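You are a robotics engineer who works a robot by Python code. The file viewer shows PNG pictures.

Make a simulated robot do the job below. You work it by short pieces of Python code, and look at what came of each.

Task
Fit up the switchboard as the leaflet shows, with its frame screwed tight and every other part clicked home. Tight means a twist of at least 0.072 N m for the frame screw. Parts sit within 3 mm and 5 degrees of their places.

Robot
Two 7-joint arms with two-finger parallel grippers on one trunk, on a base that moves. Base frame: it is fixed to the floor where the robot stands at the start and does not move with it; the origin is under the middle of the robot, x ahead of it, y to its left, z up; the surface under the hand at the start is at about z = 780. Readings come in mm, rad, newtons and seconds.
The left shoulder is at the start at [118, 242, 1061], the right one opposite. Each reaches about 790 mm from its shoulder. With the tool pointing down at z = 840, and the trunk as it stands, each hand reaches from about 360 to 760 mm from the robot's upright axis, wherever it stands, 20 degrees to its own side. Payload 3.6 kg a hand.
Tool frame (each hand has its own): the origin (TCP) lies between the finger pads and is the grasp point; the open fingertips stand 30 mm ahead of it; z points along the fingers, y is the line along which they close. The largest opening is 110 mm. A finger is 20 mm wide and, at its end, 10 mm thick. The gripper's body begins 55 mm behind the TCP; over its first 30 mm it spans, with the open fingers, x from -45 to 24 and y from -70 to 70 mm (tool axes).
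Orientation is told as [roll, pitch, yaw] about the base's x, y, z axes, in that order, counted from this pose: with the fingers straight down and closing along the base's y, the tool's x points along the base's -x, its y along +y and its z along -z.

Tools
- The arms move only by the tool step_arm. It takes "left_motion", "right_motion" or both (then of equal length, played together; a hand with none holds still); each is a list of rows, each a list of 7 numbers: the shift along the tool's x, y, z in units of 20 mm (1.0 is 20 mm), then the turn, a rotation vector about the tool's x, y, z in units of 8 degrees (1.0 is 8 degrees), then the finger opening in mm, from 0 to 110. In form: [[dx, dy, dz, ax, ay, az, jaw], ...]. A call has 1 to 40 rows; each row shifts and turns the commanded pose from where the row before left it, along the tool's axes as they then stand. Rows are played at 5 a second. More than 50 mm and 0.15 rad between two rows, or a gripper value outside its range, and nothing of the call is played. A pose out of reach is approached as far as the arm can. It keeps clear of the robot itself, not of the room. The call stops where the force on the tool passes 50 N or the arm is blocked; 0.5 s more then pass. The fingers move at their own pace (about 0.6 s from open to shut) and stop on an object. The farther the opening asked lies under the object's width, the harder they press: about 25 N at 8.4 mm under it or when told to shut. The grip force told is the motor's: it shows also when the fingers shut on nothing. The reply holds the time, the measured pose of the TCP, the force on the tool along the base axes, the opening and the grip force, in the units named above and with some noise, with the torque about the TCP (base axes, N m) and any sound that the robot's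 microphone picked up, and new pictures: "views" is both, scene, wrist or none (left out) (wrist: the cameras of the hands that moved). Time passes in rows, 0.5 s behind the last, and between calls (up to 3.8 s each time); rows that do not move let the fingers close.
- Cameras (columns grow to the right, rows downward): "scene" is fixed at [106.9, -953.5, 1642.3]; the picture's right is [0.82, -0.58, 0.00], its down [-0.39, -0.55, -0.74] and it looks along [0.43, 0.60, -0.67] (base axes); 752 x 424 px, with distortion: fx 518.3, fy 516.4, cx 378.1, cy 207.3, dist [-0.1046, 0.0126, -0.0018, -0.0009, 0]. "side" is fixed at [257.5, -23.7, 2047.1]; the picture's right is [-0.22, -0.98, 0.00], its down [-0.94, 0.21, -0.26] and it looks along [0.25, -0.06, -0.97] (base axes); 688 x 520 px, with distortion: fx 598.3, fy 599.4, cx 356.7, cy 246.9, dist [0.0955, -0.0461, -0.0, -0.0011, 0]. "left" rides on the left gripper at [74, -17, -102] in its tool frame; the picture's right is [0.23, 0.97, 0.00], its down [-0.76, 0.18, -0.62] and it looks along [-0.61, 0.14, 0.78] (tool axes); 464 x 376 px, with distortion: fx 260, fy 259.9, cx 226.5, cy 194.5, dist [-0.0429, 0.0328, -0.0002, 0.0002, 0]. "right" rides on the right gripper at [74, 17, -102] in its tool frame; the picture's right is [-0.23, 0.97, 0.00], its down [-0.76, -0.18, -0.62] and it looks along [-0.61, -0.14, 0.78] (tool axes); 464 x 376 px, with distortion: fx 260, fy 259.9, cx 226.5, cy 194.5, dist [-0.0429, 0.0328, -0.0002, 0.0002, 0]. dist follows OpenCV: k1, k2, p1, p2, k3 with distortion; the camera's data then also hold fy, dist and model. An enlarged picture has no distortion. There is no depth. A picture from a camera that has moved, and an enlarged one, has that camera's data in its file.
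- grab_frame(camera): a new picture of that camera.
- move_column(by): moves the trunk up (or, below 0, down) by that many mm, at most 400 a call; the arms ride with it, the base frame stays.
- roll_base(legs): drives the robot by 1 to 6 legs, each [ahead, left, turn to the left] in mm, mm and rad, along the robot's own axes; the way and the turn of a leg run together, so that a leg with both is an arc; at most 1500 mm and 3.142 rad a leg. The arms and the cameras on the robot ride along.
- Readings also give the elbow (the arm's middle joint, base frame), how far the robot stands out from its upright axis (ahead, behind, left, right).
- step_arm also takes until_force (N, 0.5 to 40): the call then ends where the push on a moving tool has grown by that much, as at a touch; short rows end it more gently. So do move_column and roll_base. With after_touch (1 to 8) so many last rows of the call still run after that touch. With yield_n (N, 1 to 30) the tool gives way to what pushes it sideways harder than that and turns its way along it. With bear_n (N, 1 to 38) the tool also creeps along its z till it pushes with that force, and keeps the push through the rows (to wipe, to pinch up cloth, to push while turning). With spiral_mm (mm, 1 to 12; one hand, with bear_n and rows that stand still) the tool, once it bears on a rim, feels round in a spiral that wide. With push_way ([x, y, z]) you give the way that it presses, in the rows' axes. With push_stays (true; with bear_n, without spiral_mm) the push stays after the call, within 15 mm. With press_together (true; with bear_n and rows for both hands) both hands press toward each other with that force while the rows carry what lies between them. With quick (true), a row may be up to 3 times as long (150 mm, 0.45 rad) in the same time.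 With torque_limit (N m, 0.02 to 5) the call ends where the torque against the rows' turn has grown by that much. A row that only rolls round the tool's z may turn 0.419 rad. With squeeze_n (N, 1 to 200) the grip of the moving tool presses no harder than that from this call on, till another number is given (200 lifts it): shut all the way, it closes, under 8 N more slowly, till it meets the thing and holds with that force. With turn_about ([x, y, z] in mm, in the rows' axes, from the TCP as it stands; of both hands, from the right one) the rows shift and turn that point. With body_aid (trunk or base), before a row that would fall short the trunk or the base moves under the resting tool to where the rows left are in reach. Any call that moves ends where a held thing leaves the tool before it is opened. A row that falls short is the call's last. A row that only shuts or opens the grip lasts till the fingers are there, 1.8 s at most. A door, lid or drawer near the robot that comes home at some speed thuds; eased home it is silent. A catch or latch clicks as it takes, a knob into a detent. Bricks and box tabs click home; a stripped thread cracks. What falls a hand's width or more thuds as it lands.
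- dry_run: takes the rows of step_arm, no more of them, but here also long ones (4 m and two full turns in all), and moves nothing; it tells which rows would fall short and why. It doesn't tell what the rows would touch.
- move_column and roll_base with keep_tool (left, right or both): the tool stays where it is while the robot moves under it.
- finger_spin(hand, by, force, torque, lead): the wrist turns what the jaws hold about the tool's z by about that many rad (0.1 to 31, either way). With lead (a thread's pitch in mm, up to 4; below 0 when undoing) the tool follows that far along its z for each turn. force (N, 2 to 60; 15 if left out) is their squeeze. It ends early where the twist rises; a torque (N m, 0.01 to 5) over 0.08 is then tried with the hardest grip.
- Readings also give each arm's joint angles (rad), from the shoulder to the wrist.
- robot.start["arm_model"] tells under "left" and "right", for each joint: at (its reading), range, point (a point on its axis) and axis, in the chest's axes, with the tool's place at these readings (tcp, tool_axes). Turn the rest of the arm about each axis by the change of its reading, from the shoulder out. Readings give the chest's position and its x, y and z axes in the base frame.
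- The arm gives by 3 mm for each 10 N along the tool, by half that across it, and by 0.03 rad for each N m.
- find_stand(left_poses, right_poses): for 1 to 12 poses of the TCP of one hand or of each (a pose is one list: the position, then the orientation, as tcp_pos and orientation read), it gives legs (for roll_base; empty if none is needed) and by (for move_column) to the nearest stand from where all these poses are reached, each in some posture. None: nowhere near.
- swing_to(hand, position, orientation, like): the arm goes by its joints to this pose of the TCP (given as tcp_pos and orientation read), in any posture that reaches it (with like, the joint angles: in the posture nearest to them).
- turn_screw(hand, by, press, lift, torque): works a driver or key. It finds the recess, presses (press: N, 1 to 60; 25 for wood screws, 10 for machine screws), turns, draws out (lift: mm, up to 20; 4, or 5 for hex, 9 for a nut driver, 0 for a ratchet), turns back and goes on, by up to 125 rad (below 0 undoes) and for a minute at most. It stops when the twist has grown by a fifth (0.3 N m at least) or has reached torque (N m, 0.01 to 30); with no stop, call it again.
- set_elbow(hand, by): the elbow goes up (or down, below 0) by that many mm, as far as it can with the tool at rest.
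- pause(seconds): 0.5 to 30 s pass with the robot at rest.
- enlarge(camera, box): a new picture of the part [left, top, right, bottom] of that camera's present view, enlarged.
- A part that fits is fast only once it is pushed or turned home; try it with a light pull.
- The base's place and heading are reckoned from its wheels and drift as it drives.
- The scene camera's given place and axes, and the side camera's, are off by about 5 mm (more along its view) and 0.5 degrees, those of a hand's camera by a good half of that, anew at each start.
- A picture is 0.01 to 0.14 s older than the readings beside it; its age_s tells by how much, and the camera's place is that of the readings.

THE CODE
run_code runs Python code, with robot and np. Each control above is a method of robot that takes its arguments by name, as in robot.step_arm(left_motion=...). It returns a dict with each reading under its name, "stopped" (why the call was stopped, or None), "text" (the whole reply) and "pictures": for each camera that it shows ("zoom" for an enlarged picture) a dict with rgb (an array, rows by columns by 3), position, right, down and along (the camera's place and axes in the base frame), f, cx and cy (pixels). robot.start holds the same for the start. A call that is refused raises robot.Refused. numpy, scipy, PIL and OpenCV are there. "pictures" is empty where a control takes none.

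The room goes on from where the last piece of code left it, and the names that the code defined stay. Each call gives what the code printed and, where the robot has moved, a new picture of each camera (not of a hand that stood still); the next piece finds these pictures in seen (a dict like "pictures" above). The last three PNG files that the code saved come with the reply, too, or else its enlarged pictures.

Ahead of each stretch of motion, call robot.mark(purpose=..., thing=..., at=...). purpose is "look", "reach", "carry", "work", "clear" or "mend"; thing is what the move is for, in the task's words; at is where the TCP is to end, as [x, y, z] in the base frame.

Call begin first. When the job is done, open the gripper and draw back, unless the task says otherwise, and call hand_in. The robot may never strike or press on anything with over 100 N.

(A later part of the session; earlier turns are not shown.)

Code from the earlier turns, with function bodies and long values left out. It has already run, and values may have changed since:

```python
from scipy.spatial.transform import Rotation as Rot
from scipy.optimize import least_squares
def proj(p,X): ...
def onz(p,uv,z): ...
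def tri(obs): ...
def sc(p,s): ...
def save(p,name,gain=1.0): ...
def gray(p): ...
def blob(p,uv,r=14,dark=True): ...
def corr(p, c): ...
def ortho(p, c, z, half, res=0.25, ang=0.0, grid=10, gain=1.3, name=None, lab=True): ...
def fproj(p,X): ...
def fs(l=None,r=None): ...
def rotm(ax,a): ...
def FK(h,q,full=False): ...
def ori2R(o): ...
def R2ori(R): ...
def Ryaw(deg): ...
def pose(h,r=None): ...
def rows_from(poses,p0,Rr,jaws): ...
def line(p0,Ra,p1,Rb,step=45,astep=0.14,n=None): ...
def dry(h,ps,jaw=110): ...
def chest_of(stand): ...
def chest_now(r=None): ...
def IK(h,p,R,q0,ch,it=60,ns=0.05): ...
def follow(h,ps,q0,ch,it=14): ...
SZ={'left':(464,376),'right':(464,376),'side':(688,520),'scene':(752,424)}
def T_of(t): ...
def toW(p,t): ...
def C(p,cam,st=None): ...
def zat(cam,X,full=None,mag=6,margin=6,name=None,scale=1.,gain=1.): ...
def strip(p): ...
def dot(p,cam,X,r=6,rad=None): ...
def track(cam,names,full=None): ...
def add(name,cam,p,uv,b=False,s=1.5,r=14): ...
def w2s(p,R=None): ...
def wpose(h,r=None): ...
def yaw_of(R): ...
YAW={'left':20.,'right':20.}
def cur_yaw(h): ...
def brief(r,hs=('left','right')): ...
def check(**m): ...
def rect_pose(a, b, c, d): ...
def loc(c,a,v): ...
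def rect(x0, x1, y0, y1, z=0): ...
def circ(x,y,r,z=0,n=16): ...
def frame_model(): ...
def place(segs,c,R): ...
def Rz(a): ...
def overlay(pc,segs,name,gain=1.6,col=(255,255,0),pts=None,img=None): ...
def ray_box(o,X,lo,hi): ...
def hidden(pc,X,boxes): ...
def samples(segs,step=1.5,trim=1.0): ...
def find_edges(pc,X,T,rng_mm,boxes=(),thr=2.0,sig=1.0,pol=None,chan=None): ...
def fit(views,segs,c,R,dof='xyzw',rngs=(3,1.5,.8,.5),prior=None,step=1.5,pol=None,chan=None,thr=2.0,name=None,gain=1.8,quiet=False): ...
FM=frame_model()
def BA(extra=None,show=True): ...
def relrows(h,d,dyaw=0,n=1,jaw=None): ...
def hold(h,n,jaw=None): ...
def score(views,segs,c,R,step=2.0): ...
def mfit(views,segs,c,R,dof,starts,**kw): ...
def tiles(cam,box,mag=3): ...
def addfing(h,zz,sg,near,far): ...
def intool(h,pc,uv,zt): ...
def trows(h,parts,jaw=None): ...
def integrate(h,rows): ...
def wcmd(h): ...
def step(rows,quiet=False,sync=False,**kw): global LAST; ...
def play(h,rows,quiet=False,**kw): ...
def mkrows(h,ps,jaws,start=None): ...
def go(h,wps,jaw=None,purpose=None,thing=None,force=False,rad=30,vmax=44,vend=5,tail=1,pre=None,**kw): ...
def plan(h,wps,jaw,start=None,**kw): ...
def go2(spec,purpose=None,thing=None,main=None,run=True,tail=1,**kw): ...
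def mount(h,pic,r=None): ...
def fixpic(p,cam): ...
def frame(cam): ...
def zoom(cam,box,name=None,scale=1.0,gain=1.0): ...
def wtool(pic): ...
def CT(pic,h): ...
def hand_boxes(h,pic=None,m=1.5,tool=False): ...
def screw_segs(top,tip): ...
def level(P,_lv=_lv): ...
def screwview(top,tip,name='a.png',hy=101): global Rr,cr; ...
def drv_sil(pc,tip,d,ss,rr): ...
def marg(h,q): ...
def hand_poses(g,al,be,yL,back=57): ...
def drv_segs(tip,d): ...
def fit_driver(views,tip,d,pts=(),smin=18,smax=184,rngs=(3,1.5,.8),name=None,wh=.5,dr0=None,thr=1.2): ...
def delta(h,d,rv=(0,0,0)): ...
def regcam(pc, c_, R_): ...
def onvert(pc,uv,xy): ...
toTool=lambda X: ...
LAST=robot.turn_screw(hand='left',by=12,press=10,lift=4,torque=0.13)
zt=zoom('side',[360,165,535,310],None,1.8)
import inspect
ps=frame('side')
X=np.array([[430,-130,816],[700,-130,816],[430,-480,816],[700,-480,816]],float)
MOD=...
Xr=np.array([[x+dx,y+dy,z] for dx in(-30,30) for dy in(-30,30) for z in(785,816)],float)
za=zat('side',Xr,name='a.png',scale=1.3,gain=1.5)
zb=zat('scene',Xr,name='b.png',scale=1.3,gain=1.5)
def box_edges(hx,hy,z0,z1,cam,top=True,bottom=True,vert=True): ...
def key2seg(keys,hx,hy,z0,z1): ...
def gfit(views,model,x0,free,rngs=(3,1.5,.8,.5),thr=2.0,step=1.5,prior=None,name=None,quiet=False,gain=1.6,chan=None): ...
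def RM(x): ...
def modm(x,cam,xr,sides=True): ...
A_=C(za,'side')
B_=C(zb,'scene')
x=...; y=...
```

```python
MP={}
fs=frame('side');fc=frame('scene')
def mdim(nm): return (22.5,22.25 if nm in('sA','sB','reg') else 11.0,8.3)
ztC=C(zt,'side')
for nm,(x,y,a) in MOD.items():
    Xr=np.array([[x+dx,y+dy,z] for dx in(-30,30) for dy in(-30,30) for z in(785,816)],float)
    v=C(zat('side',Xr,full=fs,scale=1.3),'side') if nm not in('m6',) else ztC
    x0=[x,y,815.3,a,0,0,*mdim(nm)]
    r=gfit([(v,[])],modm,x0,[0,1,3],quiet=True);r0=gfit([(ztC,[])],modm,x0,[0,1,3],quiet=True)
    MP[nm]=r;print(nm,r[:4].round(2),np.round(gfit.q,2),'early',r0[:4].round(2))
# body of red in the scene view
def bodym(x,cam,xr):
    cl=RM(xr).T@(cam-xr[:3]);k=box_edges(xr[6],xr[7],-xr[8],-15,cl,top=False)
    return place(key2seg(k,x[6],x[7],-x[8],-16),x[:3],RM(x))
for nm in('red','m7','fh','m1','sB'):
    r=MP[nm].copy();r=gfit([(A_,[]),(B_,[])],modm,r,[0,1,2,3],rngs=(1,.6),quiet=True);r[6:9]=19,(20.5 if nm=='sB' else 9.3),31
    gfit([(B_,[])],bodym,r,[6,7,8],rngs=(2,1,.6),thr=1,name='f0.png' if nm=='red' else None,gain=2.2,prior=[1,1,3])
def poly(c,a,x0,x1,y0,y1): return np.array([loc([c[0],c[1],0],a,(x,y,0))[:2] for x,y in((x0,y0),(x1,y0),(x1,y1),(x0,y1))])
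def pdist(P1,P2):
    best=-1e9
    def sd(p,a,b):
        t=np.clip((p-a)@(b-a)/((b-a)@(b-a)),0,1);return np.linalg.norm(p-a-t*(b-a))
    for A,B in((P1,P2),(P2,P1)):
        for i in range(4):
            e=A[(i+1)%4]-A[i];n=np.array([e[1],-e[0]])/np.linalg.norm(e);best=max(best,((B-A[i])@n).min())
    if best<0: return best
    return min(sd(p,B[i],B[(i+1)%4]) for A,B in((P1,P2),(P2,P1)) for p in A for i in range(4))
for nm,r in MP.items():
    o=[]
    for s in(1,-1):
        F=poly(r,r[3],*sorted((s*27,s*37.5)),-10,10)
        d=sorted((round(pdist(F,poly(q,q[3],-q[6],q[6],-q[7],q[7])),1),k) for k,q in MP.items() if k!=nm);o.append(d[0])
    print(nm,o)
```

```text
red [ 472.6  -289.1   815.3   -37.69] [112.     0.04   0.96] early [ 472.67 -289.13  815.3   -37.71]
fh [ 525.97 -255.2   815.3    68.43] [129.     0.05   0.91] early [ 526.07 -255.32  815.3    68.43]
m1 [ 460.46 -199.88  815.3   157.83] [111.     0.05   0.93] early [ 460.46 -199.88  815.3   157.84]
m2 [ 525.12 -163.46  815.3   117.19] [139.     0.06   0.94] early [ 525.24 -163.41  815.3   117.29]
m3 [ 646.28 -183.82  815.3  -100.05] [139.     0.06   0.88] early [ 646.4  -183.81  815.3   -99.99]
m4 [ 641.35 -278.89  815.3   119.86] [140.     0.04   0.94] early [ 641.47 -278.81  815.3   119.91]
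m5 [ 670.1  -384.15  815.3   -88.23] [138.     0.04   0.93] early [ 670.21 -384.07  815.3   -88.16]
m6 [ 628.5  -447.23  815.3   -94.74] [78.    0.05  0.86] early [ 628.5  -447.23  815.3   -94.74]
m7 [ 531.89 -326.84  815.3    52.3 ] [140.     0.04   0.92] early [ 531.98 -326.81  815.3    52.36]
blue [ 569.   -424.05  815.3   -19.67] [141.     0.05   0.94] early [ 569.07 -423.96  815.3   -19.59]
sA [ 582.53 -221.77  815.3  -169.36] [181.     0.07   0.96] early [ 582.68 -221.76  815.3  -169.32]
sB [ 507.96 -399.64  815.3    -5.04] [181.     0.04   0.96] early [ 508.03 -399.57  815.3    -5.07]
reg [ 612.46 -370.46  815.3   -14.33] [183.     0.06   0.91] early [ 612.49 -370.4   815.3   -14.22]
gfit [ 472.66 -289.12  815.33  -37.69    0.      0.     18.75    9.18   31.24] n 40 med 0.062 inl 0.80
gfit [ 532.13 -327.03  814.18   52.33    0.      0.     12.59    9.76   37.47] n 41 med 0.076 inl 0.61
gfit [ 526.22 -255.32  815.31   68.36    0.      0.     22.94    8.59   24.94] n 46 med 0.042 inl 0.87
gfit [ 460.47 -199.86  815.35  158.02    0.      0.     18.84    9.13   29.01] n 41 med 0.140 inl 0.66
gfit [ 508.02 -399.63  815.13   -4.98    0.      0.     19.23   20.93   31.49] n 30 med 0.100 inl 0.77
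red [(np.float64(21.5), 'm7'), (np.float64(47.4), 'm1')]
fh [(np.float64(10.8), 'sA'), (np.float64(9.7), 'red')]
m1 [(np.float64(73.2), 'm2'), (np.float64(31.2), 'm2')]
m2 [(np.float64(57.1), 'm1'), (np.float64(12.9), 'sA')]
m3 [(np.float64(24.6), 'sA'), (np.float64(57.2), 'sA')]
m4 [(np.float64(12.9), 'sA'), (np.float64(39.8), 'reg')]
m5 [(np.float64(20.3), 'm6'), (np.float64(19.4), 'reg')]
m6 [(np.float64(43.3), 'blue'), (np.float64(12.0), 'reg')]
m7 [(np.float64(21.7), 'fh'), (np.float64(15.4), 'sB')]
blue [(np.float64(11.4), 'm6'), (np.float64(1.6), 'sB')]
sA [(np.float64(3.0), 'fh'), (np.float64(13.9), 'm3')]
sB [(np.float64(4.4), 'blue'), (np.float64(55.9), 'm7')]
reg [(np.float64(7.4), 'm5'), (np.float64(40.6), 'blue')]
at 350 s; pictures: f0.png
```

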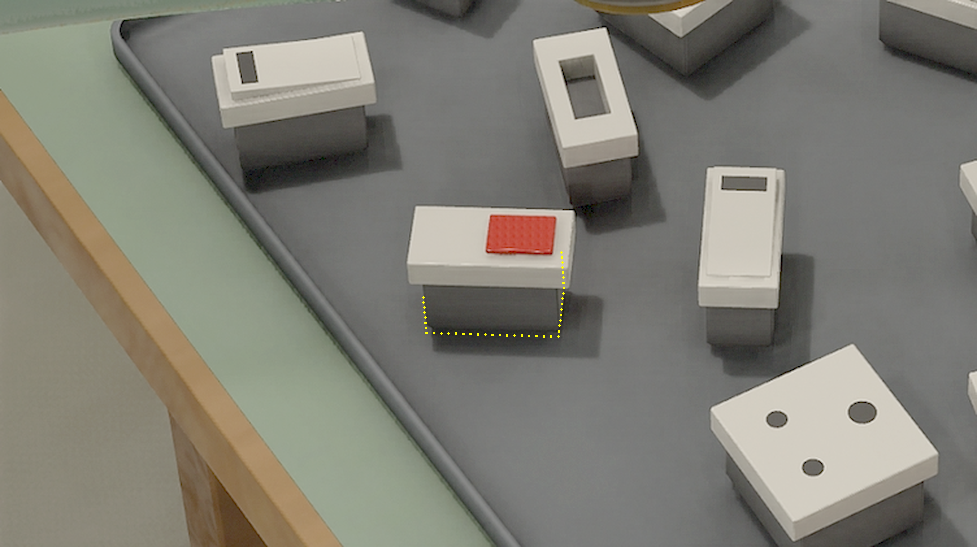

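```python
RL=Ryaw(-90)
def CL(pic,h='right'):
    q=CT(pic,h);q.pop('_f',None);q['position']=RL@q['position']
    for k in('right','down','along'): q[k]=RL@q[k]
    return q
def Lboxes(h='right',m=1.0): return [(np.zeros(3),RL,a,b) for _,_,a,b in hand_boxes(h,tool=True,m=m)]
def W2L(X,h='right'):
    p,R=wpose(h);return (np.array(X,float)-p)@R@RL.T
def L2W(X,h='right'):
    p,R=wpose(h);return np.array(X,float)@RL@R.T+p
def x2L(x,h='right'):
    p,R=wpose(h);y=np.array(x,float);y[:3]=W2L(x[:3],h);M=RL@R.T@RM(x)
    e=Rot.from_matrix(M).as_euler('xyz',degrees=True);y[3]=e[2];y[4:6]=e[:2];return y
def zL(XL,h='right',mag=6,scale=1.5,margin=6,name=None,gain=1.4):
    full=frame(h);uv=fproj(CL(full,h),np.atleast_2d(XL));W,H=SZ[h]
    lo,hi=uv.min(0)-margin,uv.max(0)+margin;c=(lo+hi)/2
    k=min(1,max((hi-lo)[0]/W,(hi-lo)[1]/H,1/mag));hh=np.array([W,H])*k/2;c=np.clip(c,hh,np.array([W,H])-hh)
    return CL(zoom(h,[*(c-hh),*(c+hh)],name,scale,gain),h)
def Lrow(d,dyaw=0,jaw=None,h='right',rxy=(0,0)):
    return trows(h,[(*(RL.T@np.array(d,float)),*(RL.T@np.array([rxy[0],rxy[1],dyaw],float)))],jaw)
TIP=29.4
r=MP['red'];p0=wcmd('right')[0]
robot.mark(purpose='clear',thing='screwdriver',at=[float(v) for v in w2s(p0+[0,0,55])])
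play('right',hold('right',2,44)+trows('right',[(0,0,-10),(0,0,-22),(0,0,-26)],44),quiet=True)
p1=wcmd('right')[0]
go('right',[((r[0]+35,r[1]-10,880),r[3]-90),((r[0],r[1],857),r[3]-90)],55,'reach','red indicator',rad=25)
```

```text
rows 11
right lag [-1.95  1.22  0.7 ] [-0.02  0.16  0.  ]
right W [ 470.65 -287.87  857.7 ] ori [  -0.11   -0.11 -127.68] F [0.5, 0.0, -0.3]  T [-0.01, 0.02, -0.01] w 54.6 g 0.0 q [ 2.12  1.39 -1.89  2.34 -2.14  1.81 -0.4 ]
t 354.6 stopped None ["right joints allow a turn about the tool's z of: [3.316, -2.618]"] chest [131.0, -3.7, 1060.9]
at 355 s; pictures: scene, right, side
```

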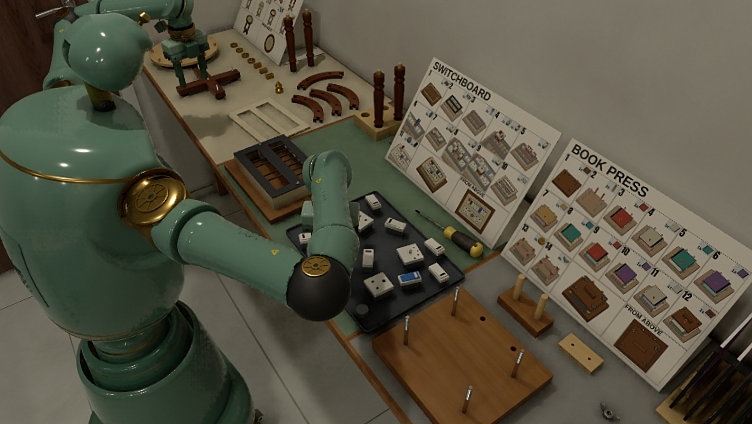

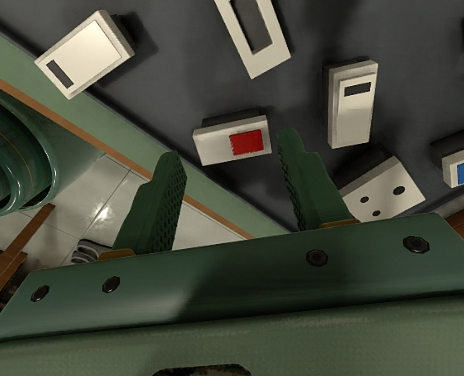

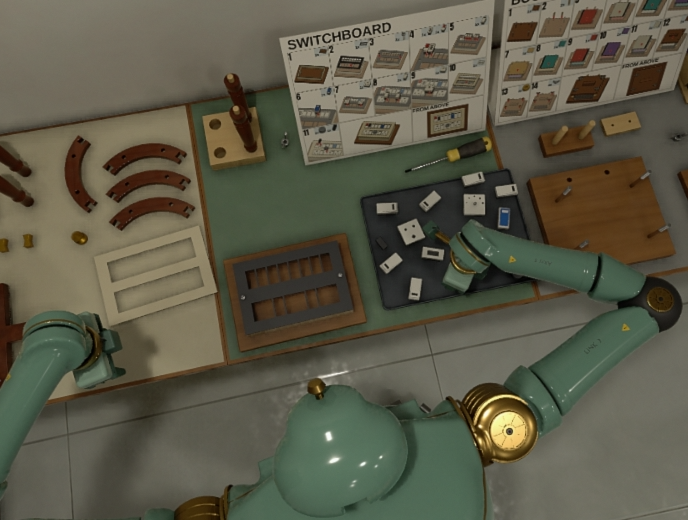

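```python
def mstart(views,model,x0,free,starts,**kw):
    nm=kw.pop('name',None);q=kw.pop('quiet',False);best=None
    for s in starts:
        y=np.array(x0,float);y[:len(s)]+=s
        try: y=gfit(views,model,y,free,quiet=True,**kw)
        except Exception as e: continue
        k=gfit.q[0]*gfit.q[2]
        if best is None or k>best[0]:best=(k,y)
    kw['rngs']=(.6,.4);return gfit(views,model,best[1],free,name=nm,quiet=q,**kw)
ST=[(0,0),(2,0),(-2,0),(0,2),(0,-2)]
def see_mod(x0,name='mod.png',free=(0,1,2,3),starts=ST,h='right',rngs=(2.5,1.2,.6),model=None,**kw):
    X=np.array([x0[:3]+RM(x0)@np.array([a*(x0[6]+8),b*(x0[7]+8),z]) for a in(-1,1) for b in(-1,1) for z in(0,-25)])
    v=zL(X,h);see_mod.v=v
    return mstart([(v,Lboxes(h))],model or modm,x0,free,starts,name=name,rngs=rngs,**kw)
x0=x2L(MP['red']);print(x0.round(2))
xm=see_mod(x0)
print(gfit([(see_mod.v,Lboxes())],modm,xm,[0,1,2,3,4,5],rngs=(.6,.4)))
print(gfit([(see_mod.v,Lboxes())],modm,xm,[0,1,2,3,7,8],rngs=(.6,.4)))
```

```text
[  2.37   0.31 -42.39  -0.     0.11  -0.11  22.5   11.     8.3 ]
gfit [  2.58  -0.05 -42.41   0.01   0.11  -0.11  22.5   11.     8.3 ] n 128 med 0.053 inl 1.00
gfit [  2.6   -0.18 -42.76  -0.18  -0.82   0.34  22.5   11.     8.3 ] n 128 med 0.022 inl 1.00
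[  2.6   -0.18 -42.76  -0.18  -0.82   0.34  22.5   11.     8.3 ]
gfit [  2.58   0.04 -42.34   0.02   0.11  -0.11  22.5   11.05   7.89] n 128 med 0.009 inl 0.97
[  2.58   0.04 -42.34   0.02   0.11  -0.11  22.5   11.05   7.89]
at 355 s; pictures: mod.png
```

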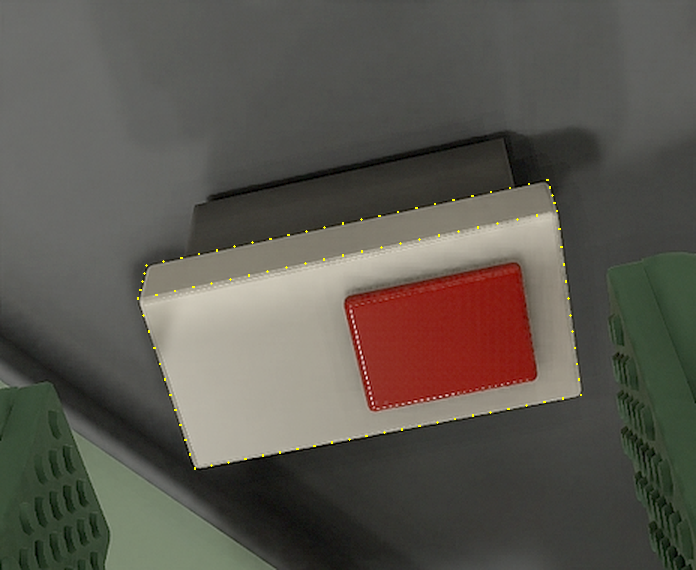

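```python
DEP=6.4;TH=8.0
def slot(k):
    if k[0]=='f': return np.array([33.9,(3.5-(int(k[1])-1))*22.5,0])
    return np.array([-33.9,{'n1':67.5,'n2':33.75,'n3':0,'n4':-33.75,'n5':-67.5}[k],0])
FC=np.array([515.7,48.5,841.4]);FA=0.65
def slotW(k): return loc(FC,FA,slot(k))
def grab(xm,thing,dep=DEP,close=35,h='right',flip=False):
    dz=xm[2]+(TIP-dep);ya=(xm[3]+90)%180-90
    d=np.array([xm[0],xm[1],dz]);robot.mark(purpose='reach',thing=thing,at=[float(v) for v in w2s(L2W(d,h))])
    rest=dz*.6
    rows=Lrow((d[0],d[1],dz*.4),ya,h=h)+Lrow((0,0,rest*.7),h=h)+Lrow((0,0,rest*.3),h=h)+hold(h,1)+hold(h,2,close)
    return play(h,rows,quiet=True)
def carry(k,yaw,thing,off=(0,0,0),zb=851.5,zc=925,dep=DEP,h='right',via=None):
    p0=wcmd(h)[0];t=slotW(k)+off;zt_=zb+31+TIP-dep+off[2];y0=YAW[h];y1=yaw+FA
    d=t[:2]-p0[:2];L=np.linalg.norm(d);u=d/L
    wps=[((p0[0],p0[1],p0[2]+58),None),((*(p0[:2]+u*min(70,L*.35)),zc),y0+(y1-y0)*min(70,L*.35)/L),((*(t[:2]-u*12),zc),y1),((t[0],t[1],zt_),y1)]
    return go(h,wps,None,'carry',thing,rad=22,tail=2)
grab(xm,'red indicator');brief(LAST,['right'])
xg=see_mod(np.r_[0,0,-(TIP-DEP),0,xm[4:8],TH],starts=[(0,0)])
print(len(FM),FM[:5])
```

```text
right W [ 474.65 -290.68  837.9 ] ori [  -0.23   -0.17 -127.68] F [-0.3, -1.0, 0.0] [-0.03, -0.46, -0.2] T [0.02, 0.02, 0.01] w 44.2 g 23.6 q [ 2.07  1.39 -1.91  2.32 -2.16  1.75 -0.38]
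t 356.2 stopped None ["right joints allow a turn about the tool's z of: [3.316, -2.618]"] chest [131.0, -3.6, 1060.9]
gfit [ -5.12  -0.31 -22.96  -0.1    0.11  -0.11  22.5   11.     8.  ] n 85 med 0.026 inl 1.00
56 [(array([ -75., -111.,    0.]), array([  75., -111.,    0.])), (array([  75., -111.,    0.]), array([ 75., 111.,   0.])), (array([ 75., 111.,   0.]), array([-75., 111.,   0.])), (array([-75., 111.,   0.]), array([ -75., -111.,    0.])), (array([14.65, 69.1 ,  0.  ]), array([53.15, 69.1 ,  0.  ]))]
at 356 s; pictures: scene, right, side, mod.png
```

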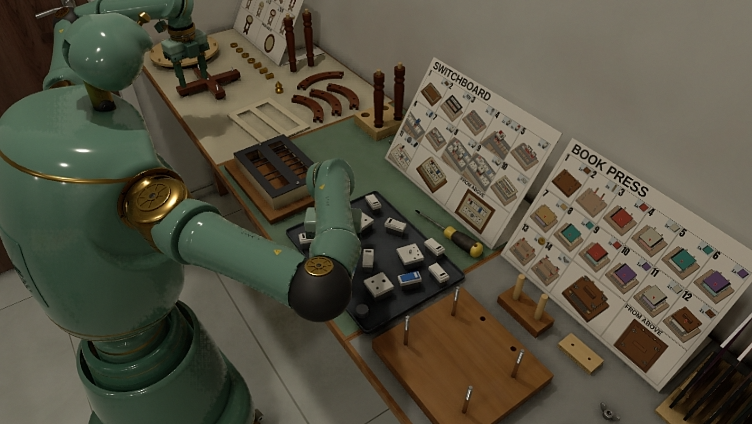

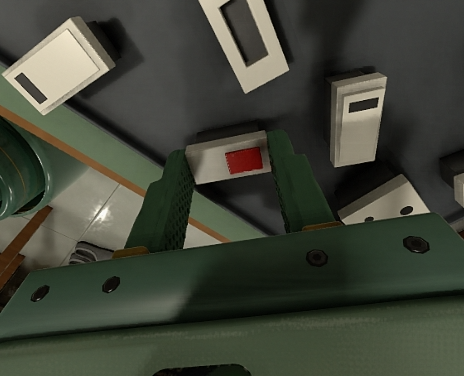

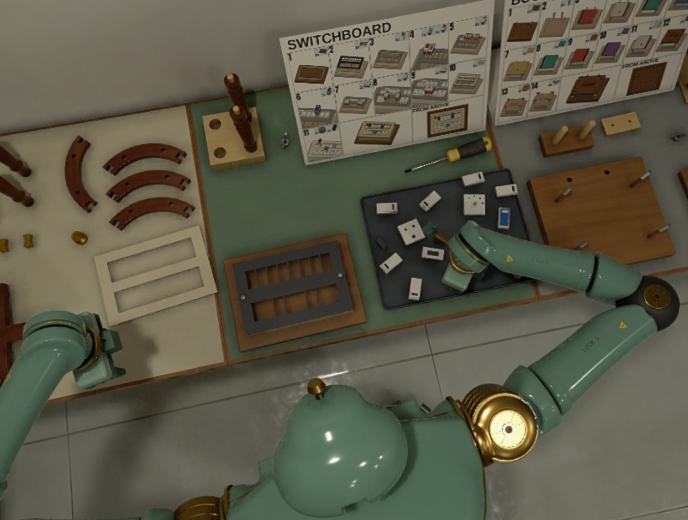

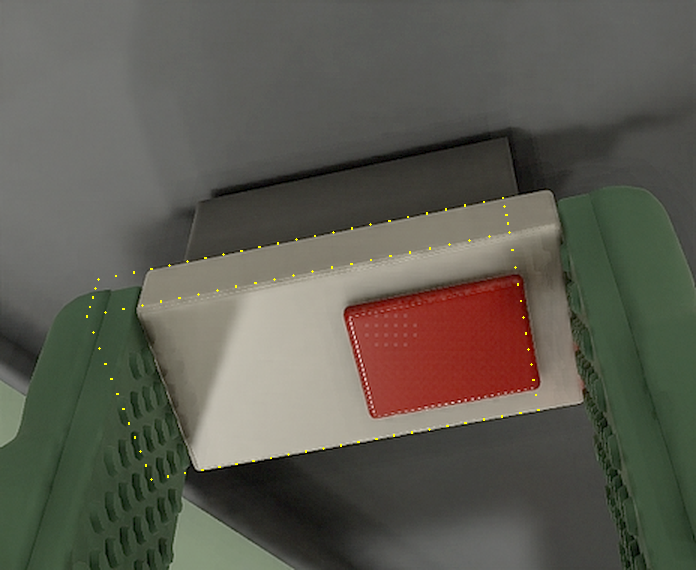

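```python
def see_held(x0,name='held.png',h='right',model=None,free=(0,1,2,3),**kw):
    X=np.array([x0[:3]+RM(x0)@np.array([a*(x0[6]+8),b*(x0[7]+8),z]) for a in(-1,1) for b in(-1,1) for z in(0,-25)])
    v=zL(X,h);see_held.v=v
    return mstart([(v,Lboxes(h)[-1:])],model or modm,x0,free,[(0,0),(0,1),(0,-1)],name=name,rngs=(1.5,.8,.5),**kw)
xg=see_held(np.r_[0,0,-(TIP-DEP),0,xm[4:8],TH])
carry('f1',-90,'red indicator',zb=847)
```

```text
gfit [  0.02  -0.51 -23.3   -0.06   0.11  -0.11  22.5   11.     8.  ] n 127 med 0.040 inl 0.95
rows 17
right lag [-0.24 -0.32  0.6 ] [-0.    0.23  0.06]
right W [548.47 127.31 901.6 ] ori [ -0.23  -0.   -89.29] F [0.5, 0.0, -0.1] [-0.2, 0.12, -0.05] T [0.02, -0.03, 0.02] w 44.2 g 23.8 q [ 2.05 -0.05 -1.74  1.26 -1.87  1.76 -0.7 ]
t 360.0 stopped None ["right joints allow a turn about the tool's z of: [4.014, -2.269]"] chest [130.1, -4.6, 1067.3]
at 360 s; pictures: scene, right, side, held.png
```

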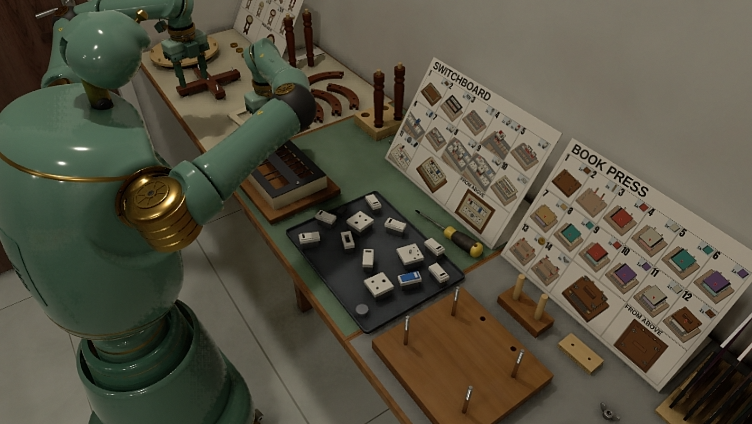

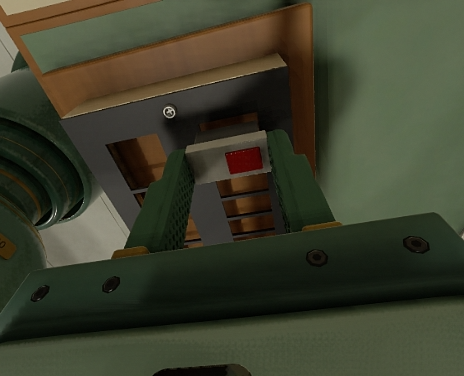

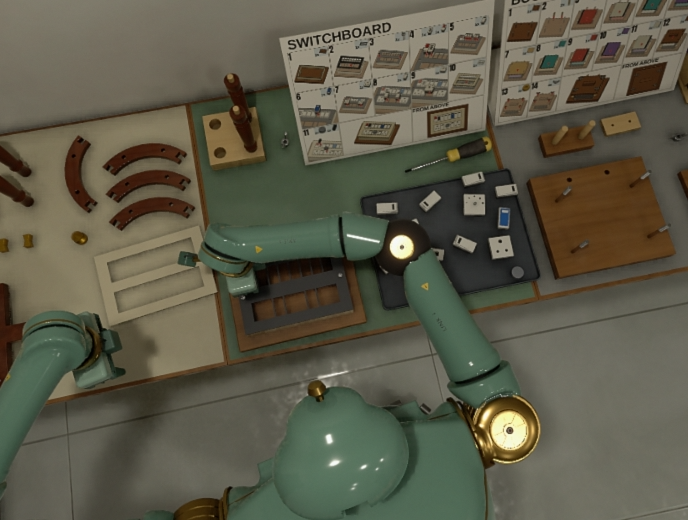

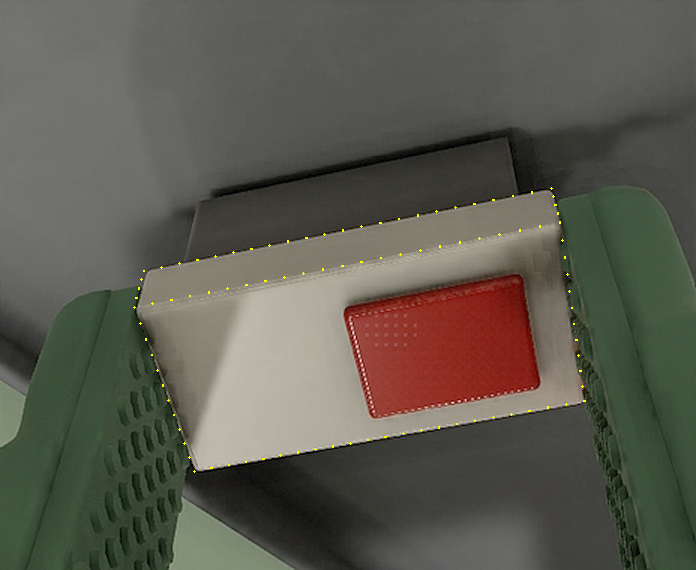

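```python
SEATED={}
def framem(x,cam,xr): return place(FM,x[:3],RM(x))
def mbox(x,m=.8,hgt=31,up=4): return (np.array(x[:3]),RM(x),np.array([-x[6]-m,-x[7]-m,-8-m]),np.array([x[6]+m,x[7]+m,up])),(np.array(x[:3]),RM(x),np.array([-x[6]+3.7-m,-x[7]+1.8-m,-hgt-m]),np.array([x[6]-3.7+m,x[7]-1.8+m,0]))
def seat_x(xf,k,wide=None):
    wide=k in('n1','n3','n5') if wide is None else wide
    y=np.r_[xf[:6],22.5,22.25 if wide else 11,TH];y[:3]=xf[:3]+RM(xf)@(slot(k)+[0,0,TH]);return y
def see_frame(xg=None,h='right',name='fr.png',x0=None,free=(0,1,2,3),box=(60,20,380,250),mag=2.2,starts=ST,prior=None):
    if x0 is None: x0=x2L(np.r_[FC,FA,0,0],h)
    T=[CL(sc(t,1.4),h) for t in tiles(h,box,mag)]
    def bx(xf): 
        b=Lboxes(h)+(list(mbox(xg)) if xg is not None else [])
        for k in SEATED: b+=list(mbox(seat_x(xf,k),m=1.2))
        return b
    x=mstart([(t,bx(x0)) for t in T],framem,x0,free,starts,rngs=(2.5,1.2,.6),quiet=True,step=2.0,prior=prior)
    V=[(t,bx(x)) for t in T];see_frame.V=V
    x=gfit(V,framem,x,free,rngs=(.8,.5,.4),prior=prior)
    return x
xg=see_held(xg)
xf=see_frame(xg);print('pred',x2L(np.r_[FC,FA,0,0]).round(2))
xf6=gfit(see_frame.V,framem,xf,range(6),rngs=(.6,.4))
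for f_ in(xf,xf6):
    s=f_[:3]+RM(f_)@slot('f1');b=xg[:3]+RM(xg)@[0,0,-31];print('slot',s.round(2),'bottom',b.round(2),'d',(s-b).round(2),'dyaw',round(f_[3]-xg[3],2))
v=zL(np.array([[-70,40,-60],[50,40,-60],[-70,-40,-60],[50,-40,-60]]),scale=2.2)
def bodysegs(x,hgt=31): return place(rect(-18.75,18.75,-x[7]+1.85,x[7]-1.85,-hgt),x[:3],RM(x))
o=overlay(v,framem(xf6,0,0),None,2.0);overlay(v,bodysegs(xg),'fr.png',col=(0,255,255),img=o)
```

```text
gfit [  0.01  -0.56 -23.29  -0.01   0.11  -0.11  22.5   11.     8.  ] n 124 med 0.057 inl 0.90
gfit [-33.07 -78.31 -60.42  -0.07   0.    -0.23] n 897 med 0.039 inl 0.94
pred [-33.5  -78.4  -60.33  -0.06   0.    -0.23]
gfit [-33.15 -78.46 -60.57  -0.    -0.22  -0.41] n 977 med 0.030 inl 0.95
slot [  0.92   0.4  -60.28] bottom [  0.07  -0.5  -54.29] d [ 0.86  0.9  -5.99] dyaw -0.06
slot [  0.76   0.28 -60.63] bottom [  0.07  -0.5  -54.29] d [ 0.69  0.78 -6.34] dyaw 0.01
at 360 s; pictures: held.png, fr.png
```

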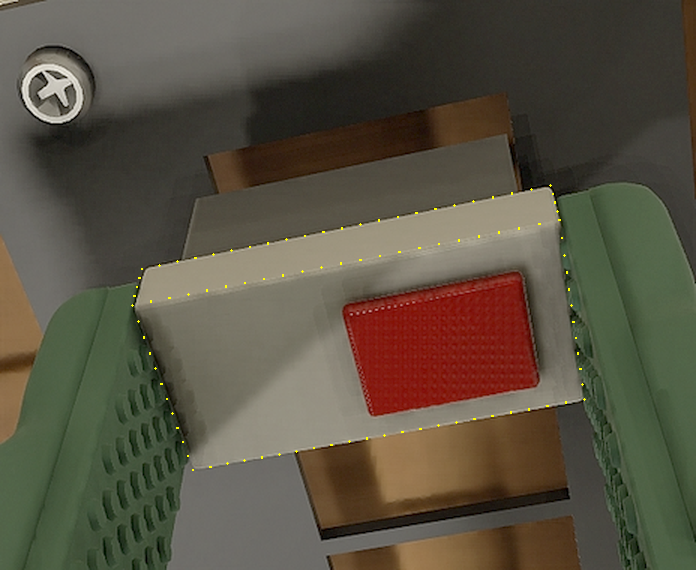

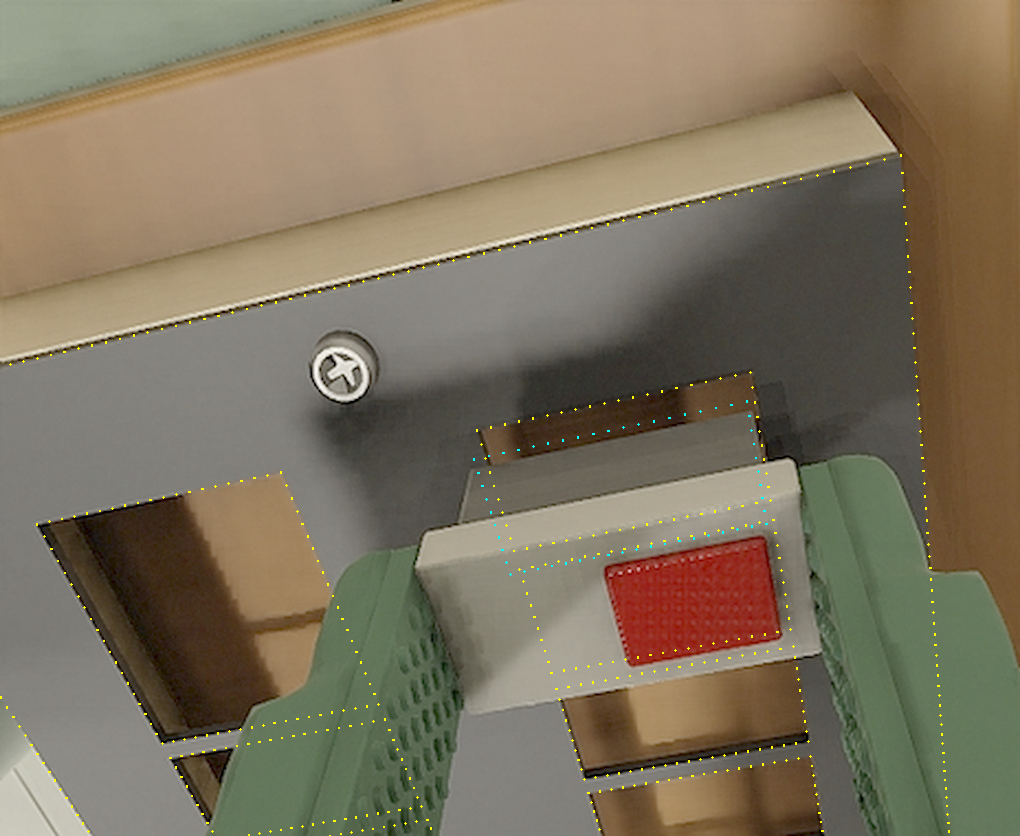

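```python
def bodym2(x,cam,xr):
    hx,hy,z=x[6],x[7],-x[8]
    return place([(np.array([-hx,hy,z]),np.array([hx,hy,z])),(np.array([hx,hy,z]),np.array([hx,hy,z+9])),(np.array([-hx,hy,z]),np.array([-hx,hy,z+9]))],x[:3],RM(x))
gfit([(see_held.v,[])],bodym2,np.r_[xg[:6],18.75,9.15,28],[0,6,8],rngs=(1.5,.8,.5))
robot.mark(purpose='carry',thing='red indicator',at=[float(v) for v in w2s(L2W([.75,.8,-29.2]))])
rows=Lrow((.75,.8,-1.5))+Lrow((0,0,-3))+[Lrow((0,0,-4.5))[0]]*5+[Lrow((0,0,-1.5))[0]]*4
r=play('right',rows,until_force=5);print(r['text'])
```

```text
gfit [  0.12  -0.56 -23.29  -0.01   0.11  -0.11  19.07   9.15  27.88] n 36 med 0.009 inl 1.00
right lag [0. 0. 0.] [0. 0. 0.]
right W [549.87 128.01 872.7 ] ori [ -0.34  -0.06 -89.29] F [-0.8, -1.1, 2.0]  T [-0.07, 0.06, -0.01] w 44.2 g 23.3 q [ 1.99 -0.06 -1.76  1.26 -1.89  1.71 -0.67]
t 362.8 stopped stopped in row 11 (right hand): the force on the tool changed by as much as was asked; the commanded pose now lies on the row's line, as far along as the tool got ["right joints allow a turn about the tool's z of: [4.014, -2.269]", 'heard: snap', "stopped in row 11 (right hand): the force on the tool changed by as much as was asked; the commanded pose now lies on the row's line, as far along as the tool got"] chest [129.8, -4.7, 1067.3]
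time_s: 362.8
left_tcp_pos: [436.4, 371.2, 987.4]
left_orientation: [0.002, 0.004, -1.398]
left_ft_force: [-0.3, 0.8, 0.0]
left_wrist_torque: [0.02, -0.02, 0.01]
left_grip_width: 56.0
left_grip_force: 0.0
left_joint angles: [2.456, 1.178, -1.899, 2.032, 2.576, -2.077, -0.003]
left_elbow: [200.6, 529.5, 1136.1]
right_tcp_pos: [548.1, 128.5, 872.7]
right_orientation: [-0.006, -0.001, -1.557]
right_ft_force: [-0.8, -1.1, 2.0]
right_wrist_torque: [-0.07, 0.06, -0.01]
right_grip_width: 44.2
right_grip_force: 23.3
right_joint angles: [1.991, -0.058, -1.761, 1.26, -1.892, 1.714, -0.674]
right_elbow: [481.7, -150.9, 1098.1]
right joints allow a turn about the tool's z of: [4.014, -2.269]
trunk travel left (down, up): [-180.0, 583.0]
robot x, y, heading: [32.2, -14.6, 0.143]
stands out: [592.0, 296.0, 590.0, 298.0]
chest position: [129.8, -4.7, 1067.3]
chest axes: [[0.9514, 0.1361, -0.2761], [-0.1416, 0.9899, -0.0002], [0.2733, 0.0393, 0.9611]]
heard: snap
stopped in row 11 (right hand): the force on the tool changed by as much as was asked; the commanded pose now lies on the row's line, as far along as the tool got
at 363 s; pictures: scene, right, side
```

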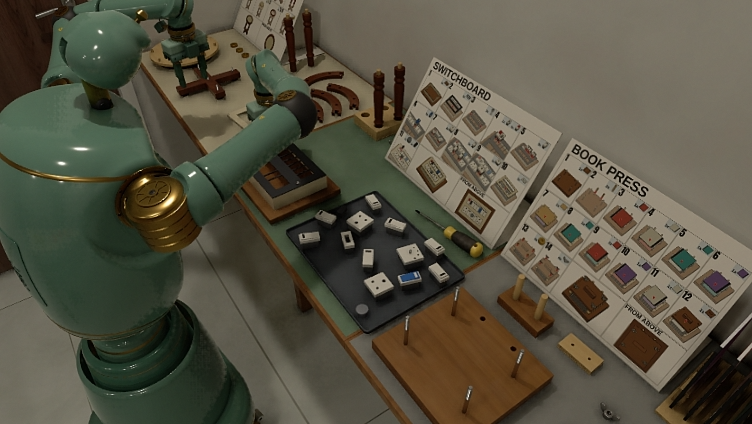

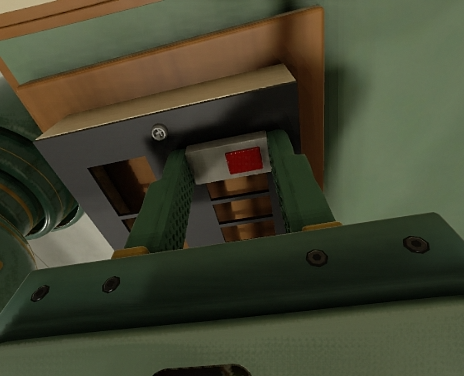

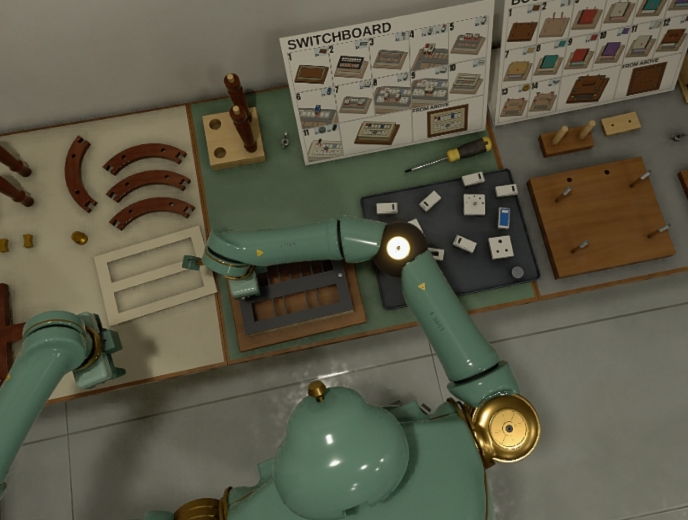

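```python
def seat_check(k,xg,name='seat.png',**kw):
    xg=see_held(xg,name=None,**kw);xf=see_frame(xg,starts=[(0,0),(1.5,0),(0,1.5),(0,-1.5),(-1.5,0)])
    d=RM(xf).T@(xg[:3]-xf[:3])-slot(k)-[0,0,TH];print('SEAT',k,d.round(2),'dyaw',round((xg[3]-xf[3]+90)%180-90,2))
    o=overlay(see_held.v,modm(xg,see_held.v['position'],xg),None,1.8);overlay(see_held.v,framem(xf,0,0),name,col=(0,255,255),img=o)
    return xg,xf,d
xg2,xf2,d=seat_check('f1',xg)
save(see_held.v,'raw.png',1.8)
```

```text
gfit [ -0.03  -0.48 -23.18  -0.07   0.11  -0.11  22.5   11.     8.  ] n 125 med 0.044 inl 0.96
gfit [-33.93 -79.12 -31.94  -0.03   0.06  -0.34] n 704 med 0.030 inl 0.93
SEAT f1 [ 0.01 -0.08  0.47] dyaw -0.04
at 363 s; pictures: seat.png, raw.png
```

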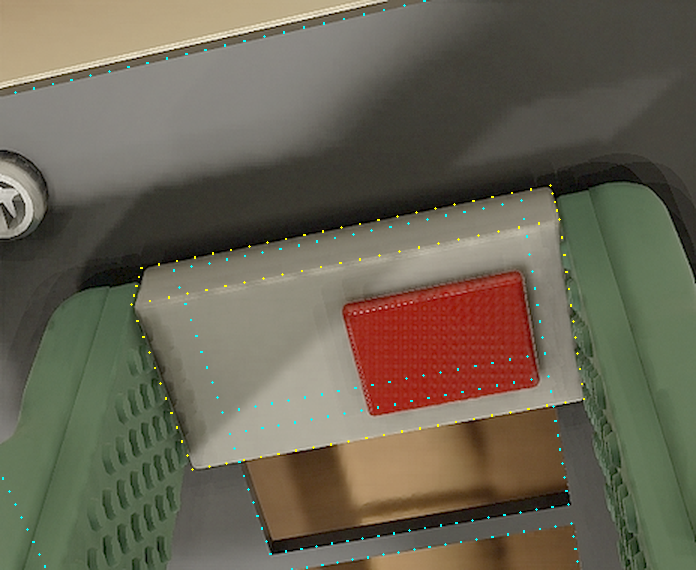

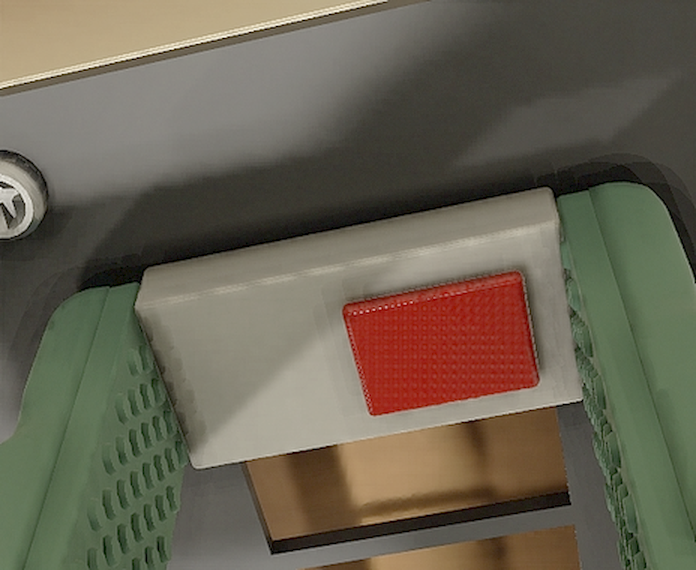

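```python
robot.mark(purpose='work',thing='red indicator',at=[float(v) for v in w2s(L2W([0,0,1.5]))])
r=play('right',[Lrow((0,0,.7))[0]]*3+hold('right',2),until_force=5)
xg2,xf2,d=seat_check('f1',xg)
```

```text
right lag [0. 0. 0.] [0. 0. 0.]
right W [550.37 128.01 872.7 ] ori [ -0.34  -0.06 -89.47] F [2.4, 0.5, -1.8]  T [-0.07, 0.08, -0.11] w 44.2 g 23.6 q [ 1.99 -0.06 -1.76  1.26 -1.89  1.71 -0.67]
t 364.1 stopped stopped in row 4 (right hand): the force on the tool changed by as much as was asked; the commanded pose now lies on the row's line, as far along as the tool got ["right joints allow a turn about the tool's z of: [4.014, -2.269]", "stopped in row 4 (right hand): the force on the tool changed by as much as was asked; the commanded pose now lies on the row's line, as far along as the tool got"] chest [130.5, -4.5, 1067.3]
gfit [  0.01  -0.45 -23.13  -0.07   0.11  -0.11  22.5   11.     8.  ] n 127 med 0.048 inl 0.93
gfit [-33.94 -79.12 -31.93  -0.03   0.06  -0.34] n 711 med 0.029 inl 0.95
SEAT f1 [ 0.05 -0.05  0.52] dyaw -0.04
at 364 s; pictures: scene, side, seat.png
```

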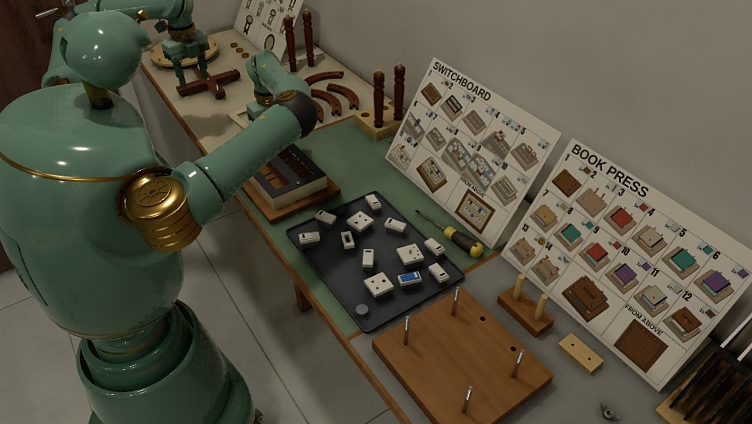

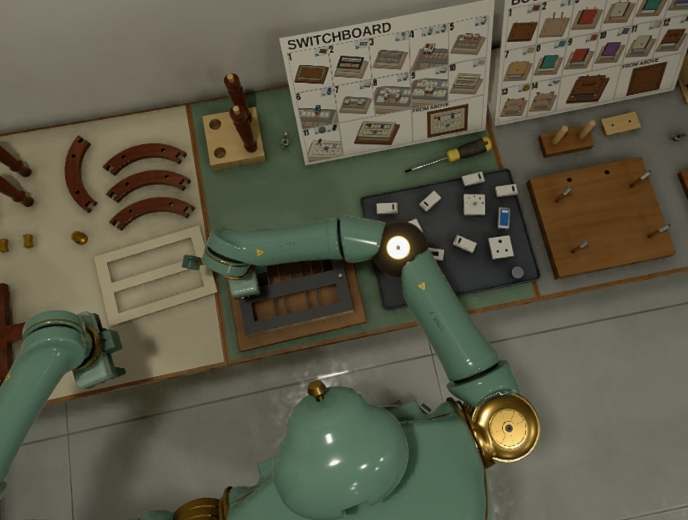

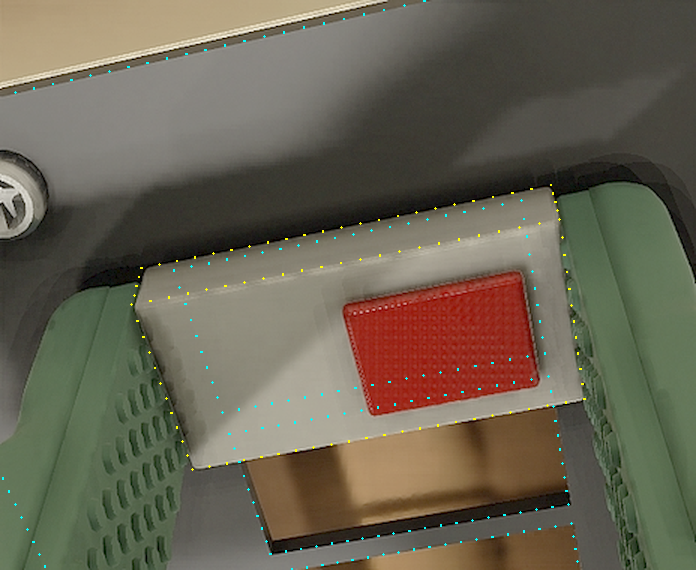

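```python
SEATED['f1']='red'
def leave_to(r,yaw,thing,was,jaw=55,h='right',zh=857,zc=902,off=(0,0,0),op=54):
    p0=wcmd(h)[0];robot.mark(purpose='clear',thing=was,at=[float(v) for v in w2s(p0+[0,0,14])])
    play(h,hold(h,1,op)+Lrow((0,0,5),jaw=op,h=h)+Lrow((0,0,10),jaw=op,h=h),quiet=True)
    p0=wcmd(h)[0];t=np.array([r[0],r[1],zh])+off;y0=YAW[h];d=t[:2]-p0[:2];L=np.linalg.norm(d);u=d/L
    wps=[((*(p0[:2]+u*25),zc),y0+(yaw-y0)*25/L),((*(t[:2]-u*35),zc-8),yaw-(yaw-y0)*15/L),(t,yaw)]
    return go(h,wps,jaw,'reach',thing,rad=25,tail=1)
r=MP['fh'];leave_to(r,r[3]-90,'fuse holder','red indicator')
x0=x2L(np.r_[r[:8],TH]);print(x0.round(2));xm=see_mod(x0)
```

```text
rows 14
right lag [-1.17  0.04 -0.2 ] [ 0.13 -0.3  -0.  ]
right W [ 524.8  -255.16  856.8 ] ori [  0.23  -0.23 -21.57] F [0.4, 0.5, -0.1]  T [-0.01, 0.05, 0.06] w 55.0 g 0.0 q [ 2.25  1.15 -2.09  2.14 -2.    1.62 -2.16]
t 368.5 stopped None ["right joints allow a turn about the tool's z of: [5.236, -0.873]"] chest [130.0, -4.8, 1067.3]
[  0.22  -0.93 -41.51   0.     0.23   0.23  22.5   11.     8.  ]
gfit [  1.    -0.94 -41.82   0.06   0.23   0.23  22.5   11.     8.  ] n 128 med 0.041 inl 0.97
at 368 s; pictures: scene, right, side, mod.png
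```

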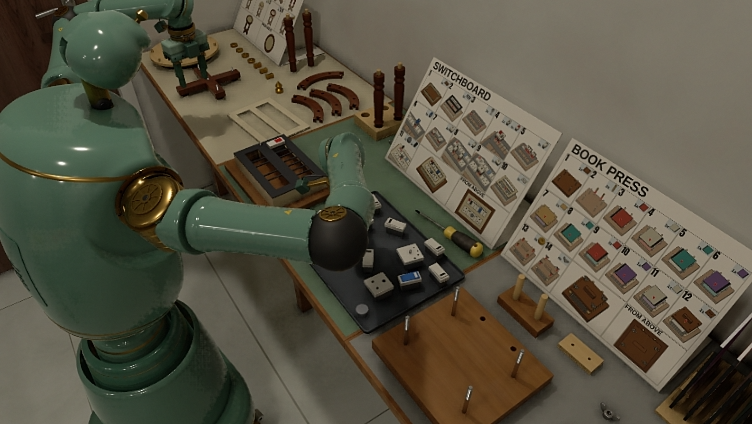

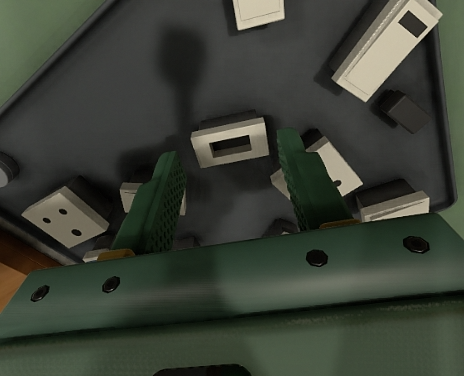

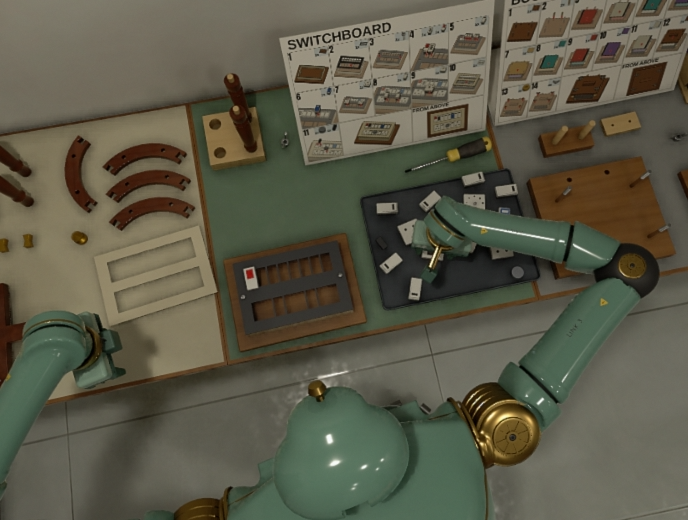

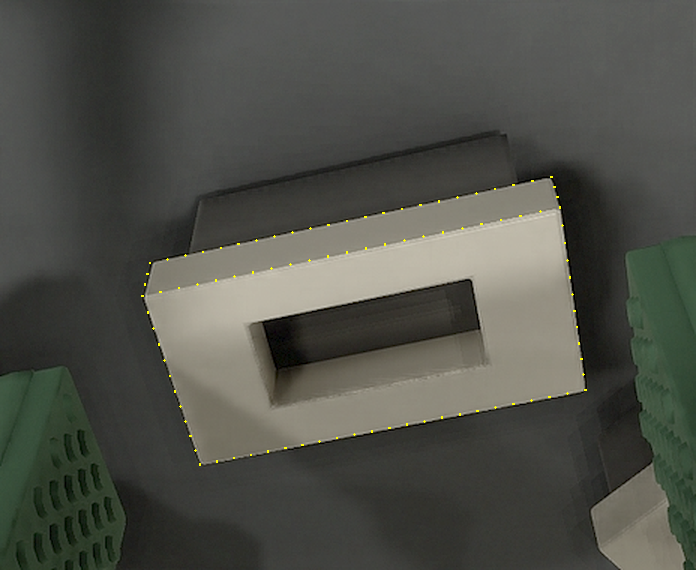

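```python
def pockm(x,cam,xr): return place(rect(x[6],x[7],x[8],x[9],0),x[:3],RM(x))
pk=gfit([(see_mod.v,[])],pockm,np.r_[xm[:6],-12,12,-5,5],[6,7,8,9],rngs=(2,1,.5))
Xf=np.array([[573+a,-152+b,z] for a in(-18,18) for b in(-18,18) for z in(784,805)],float)
vf=zL(W2L(Xf),name='a.png',gain=2.0);zs_=zat('side',Xf,name='b.png',gain=2.0);zc_=zat('scene',Xf,name='c.png',gain=2.0)
vfW=dict(vf);vfW['position']=L2W(vf['position']);Rw=wpose('right')[1]@RL.T
for k in('right','down','along'): vfW[k]=Rw@vf[k]
```

```text
gfit [  1.    -0.94 -41.82   0.06   0.23   0.23 -10.85  12.22  -5.28   5.35] n 43 med 0.011 inl 0.98
at 368 s; pictures: a.png, b.png, c.png
```

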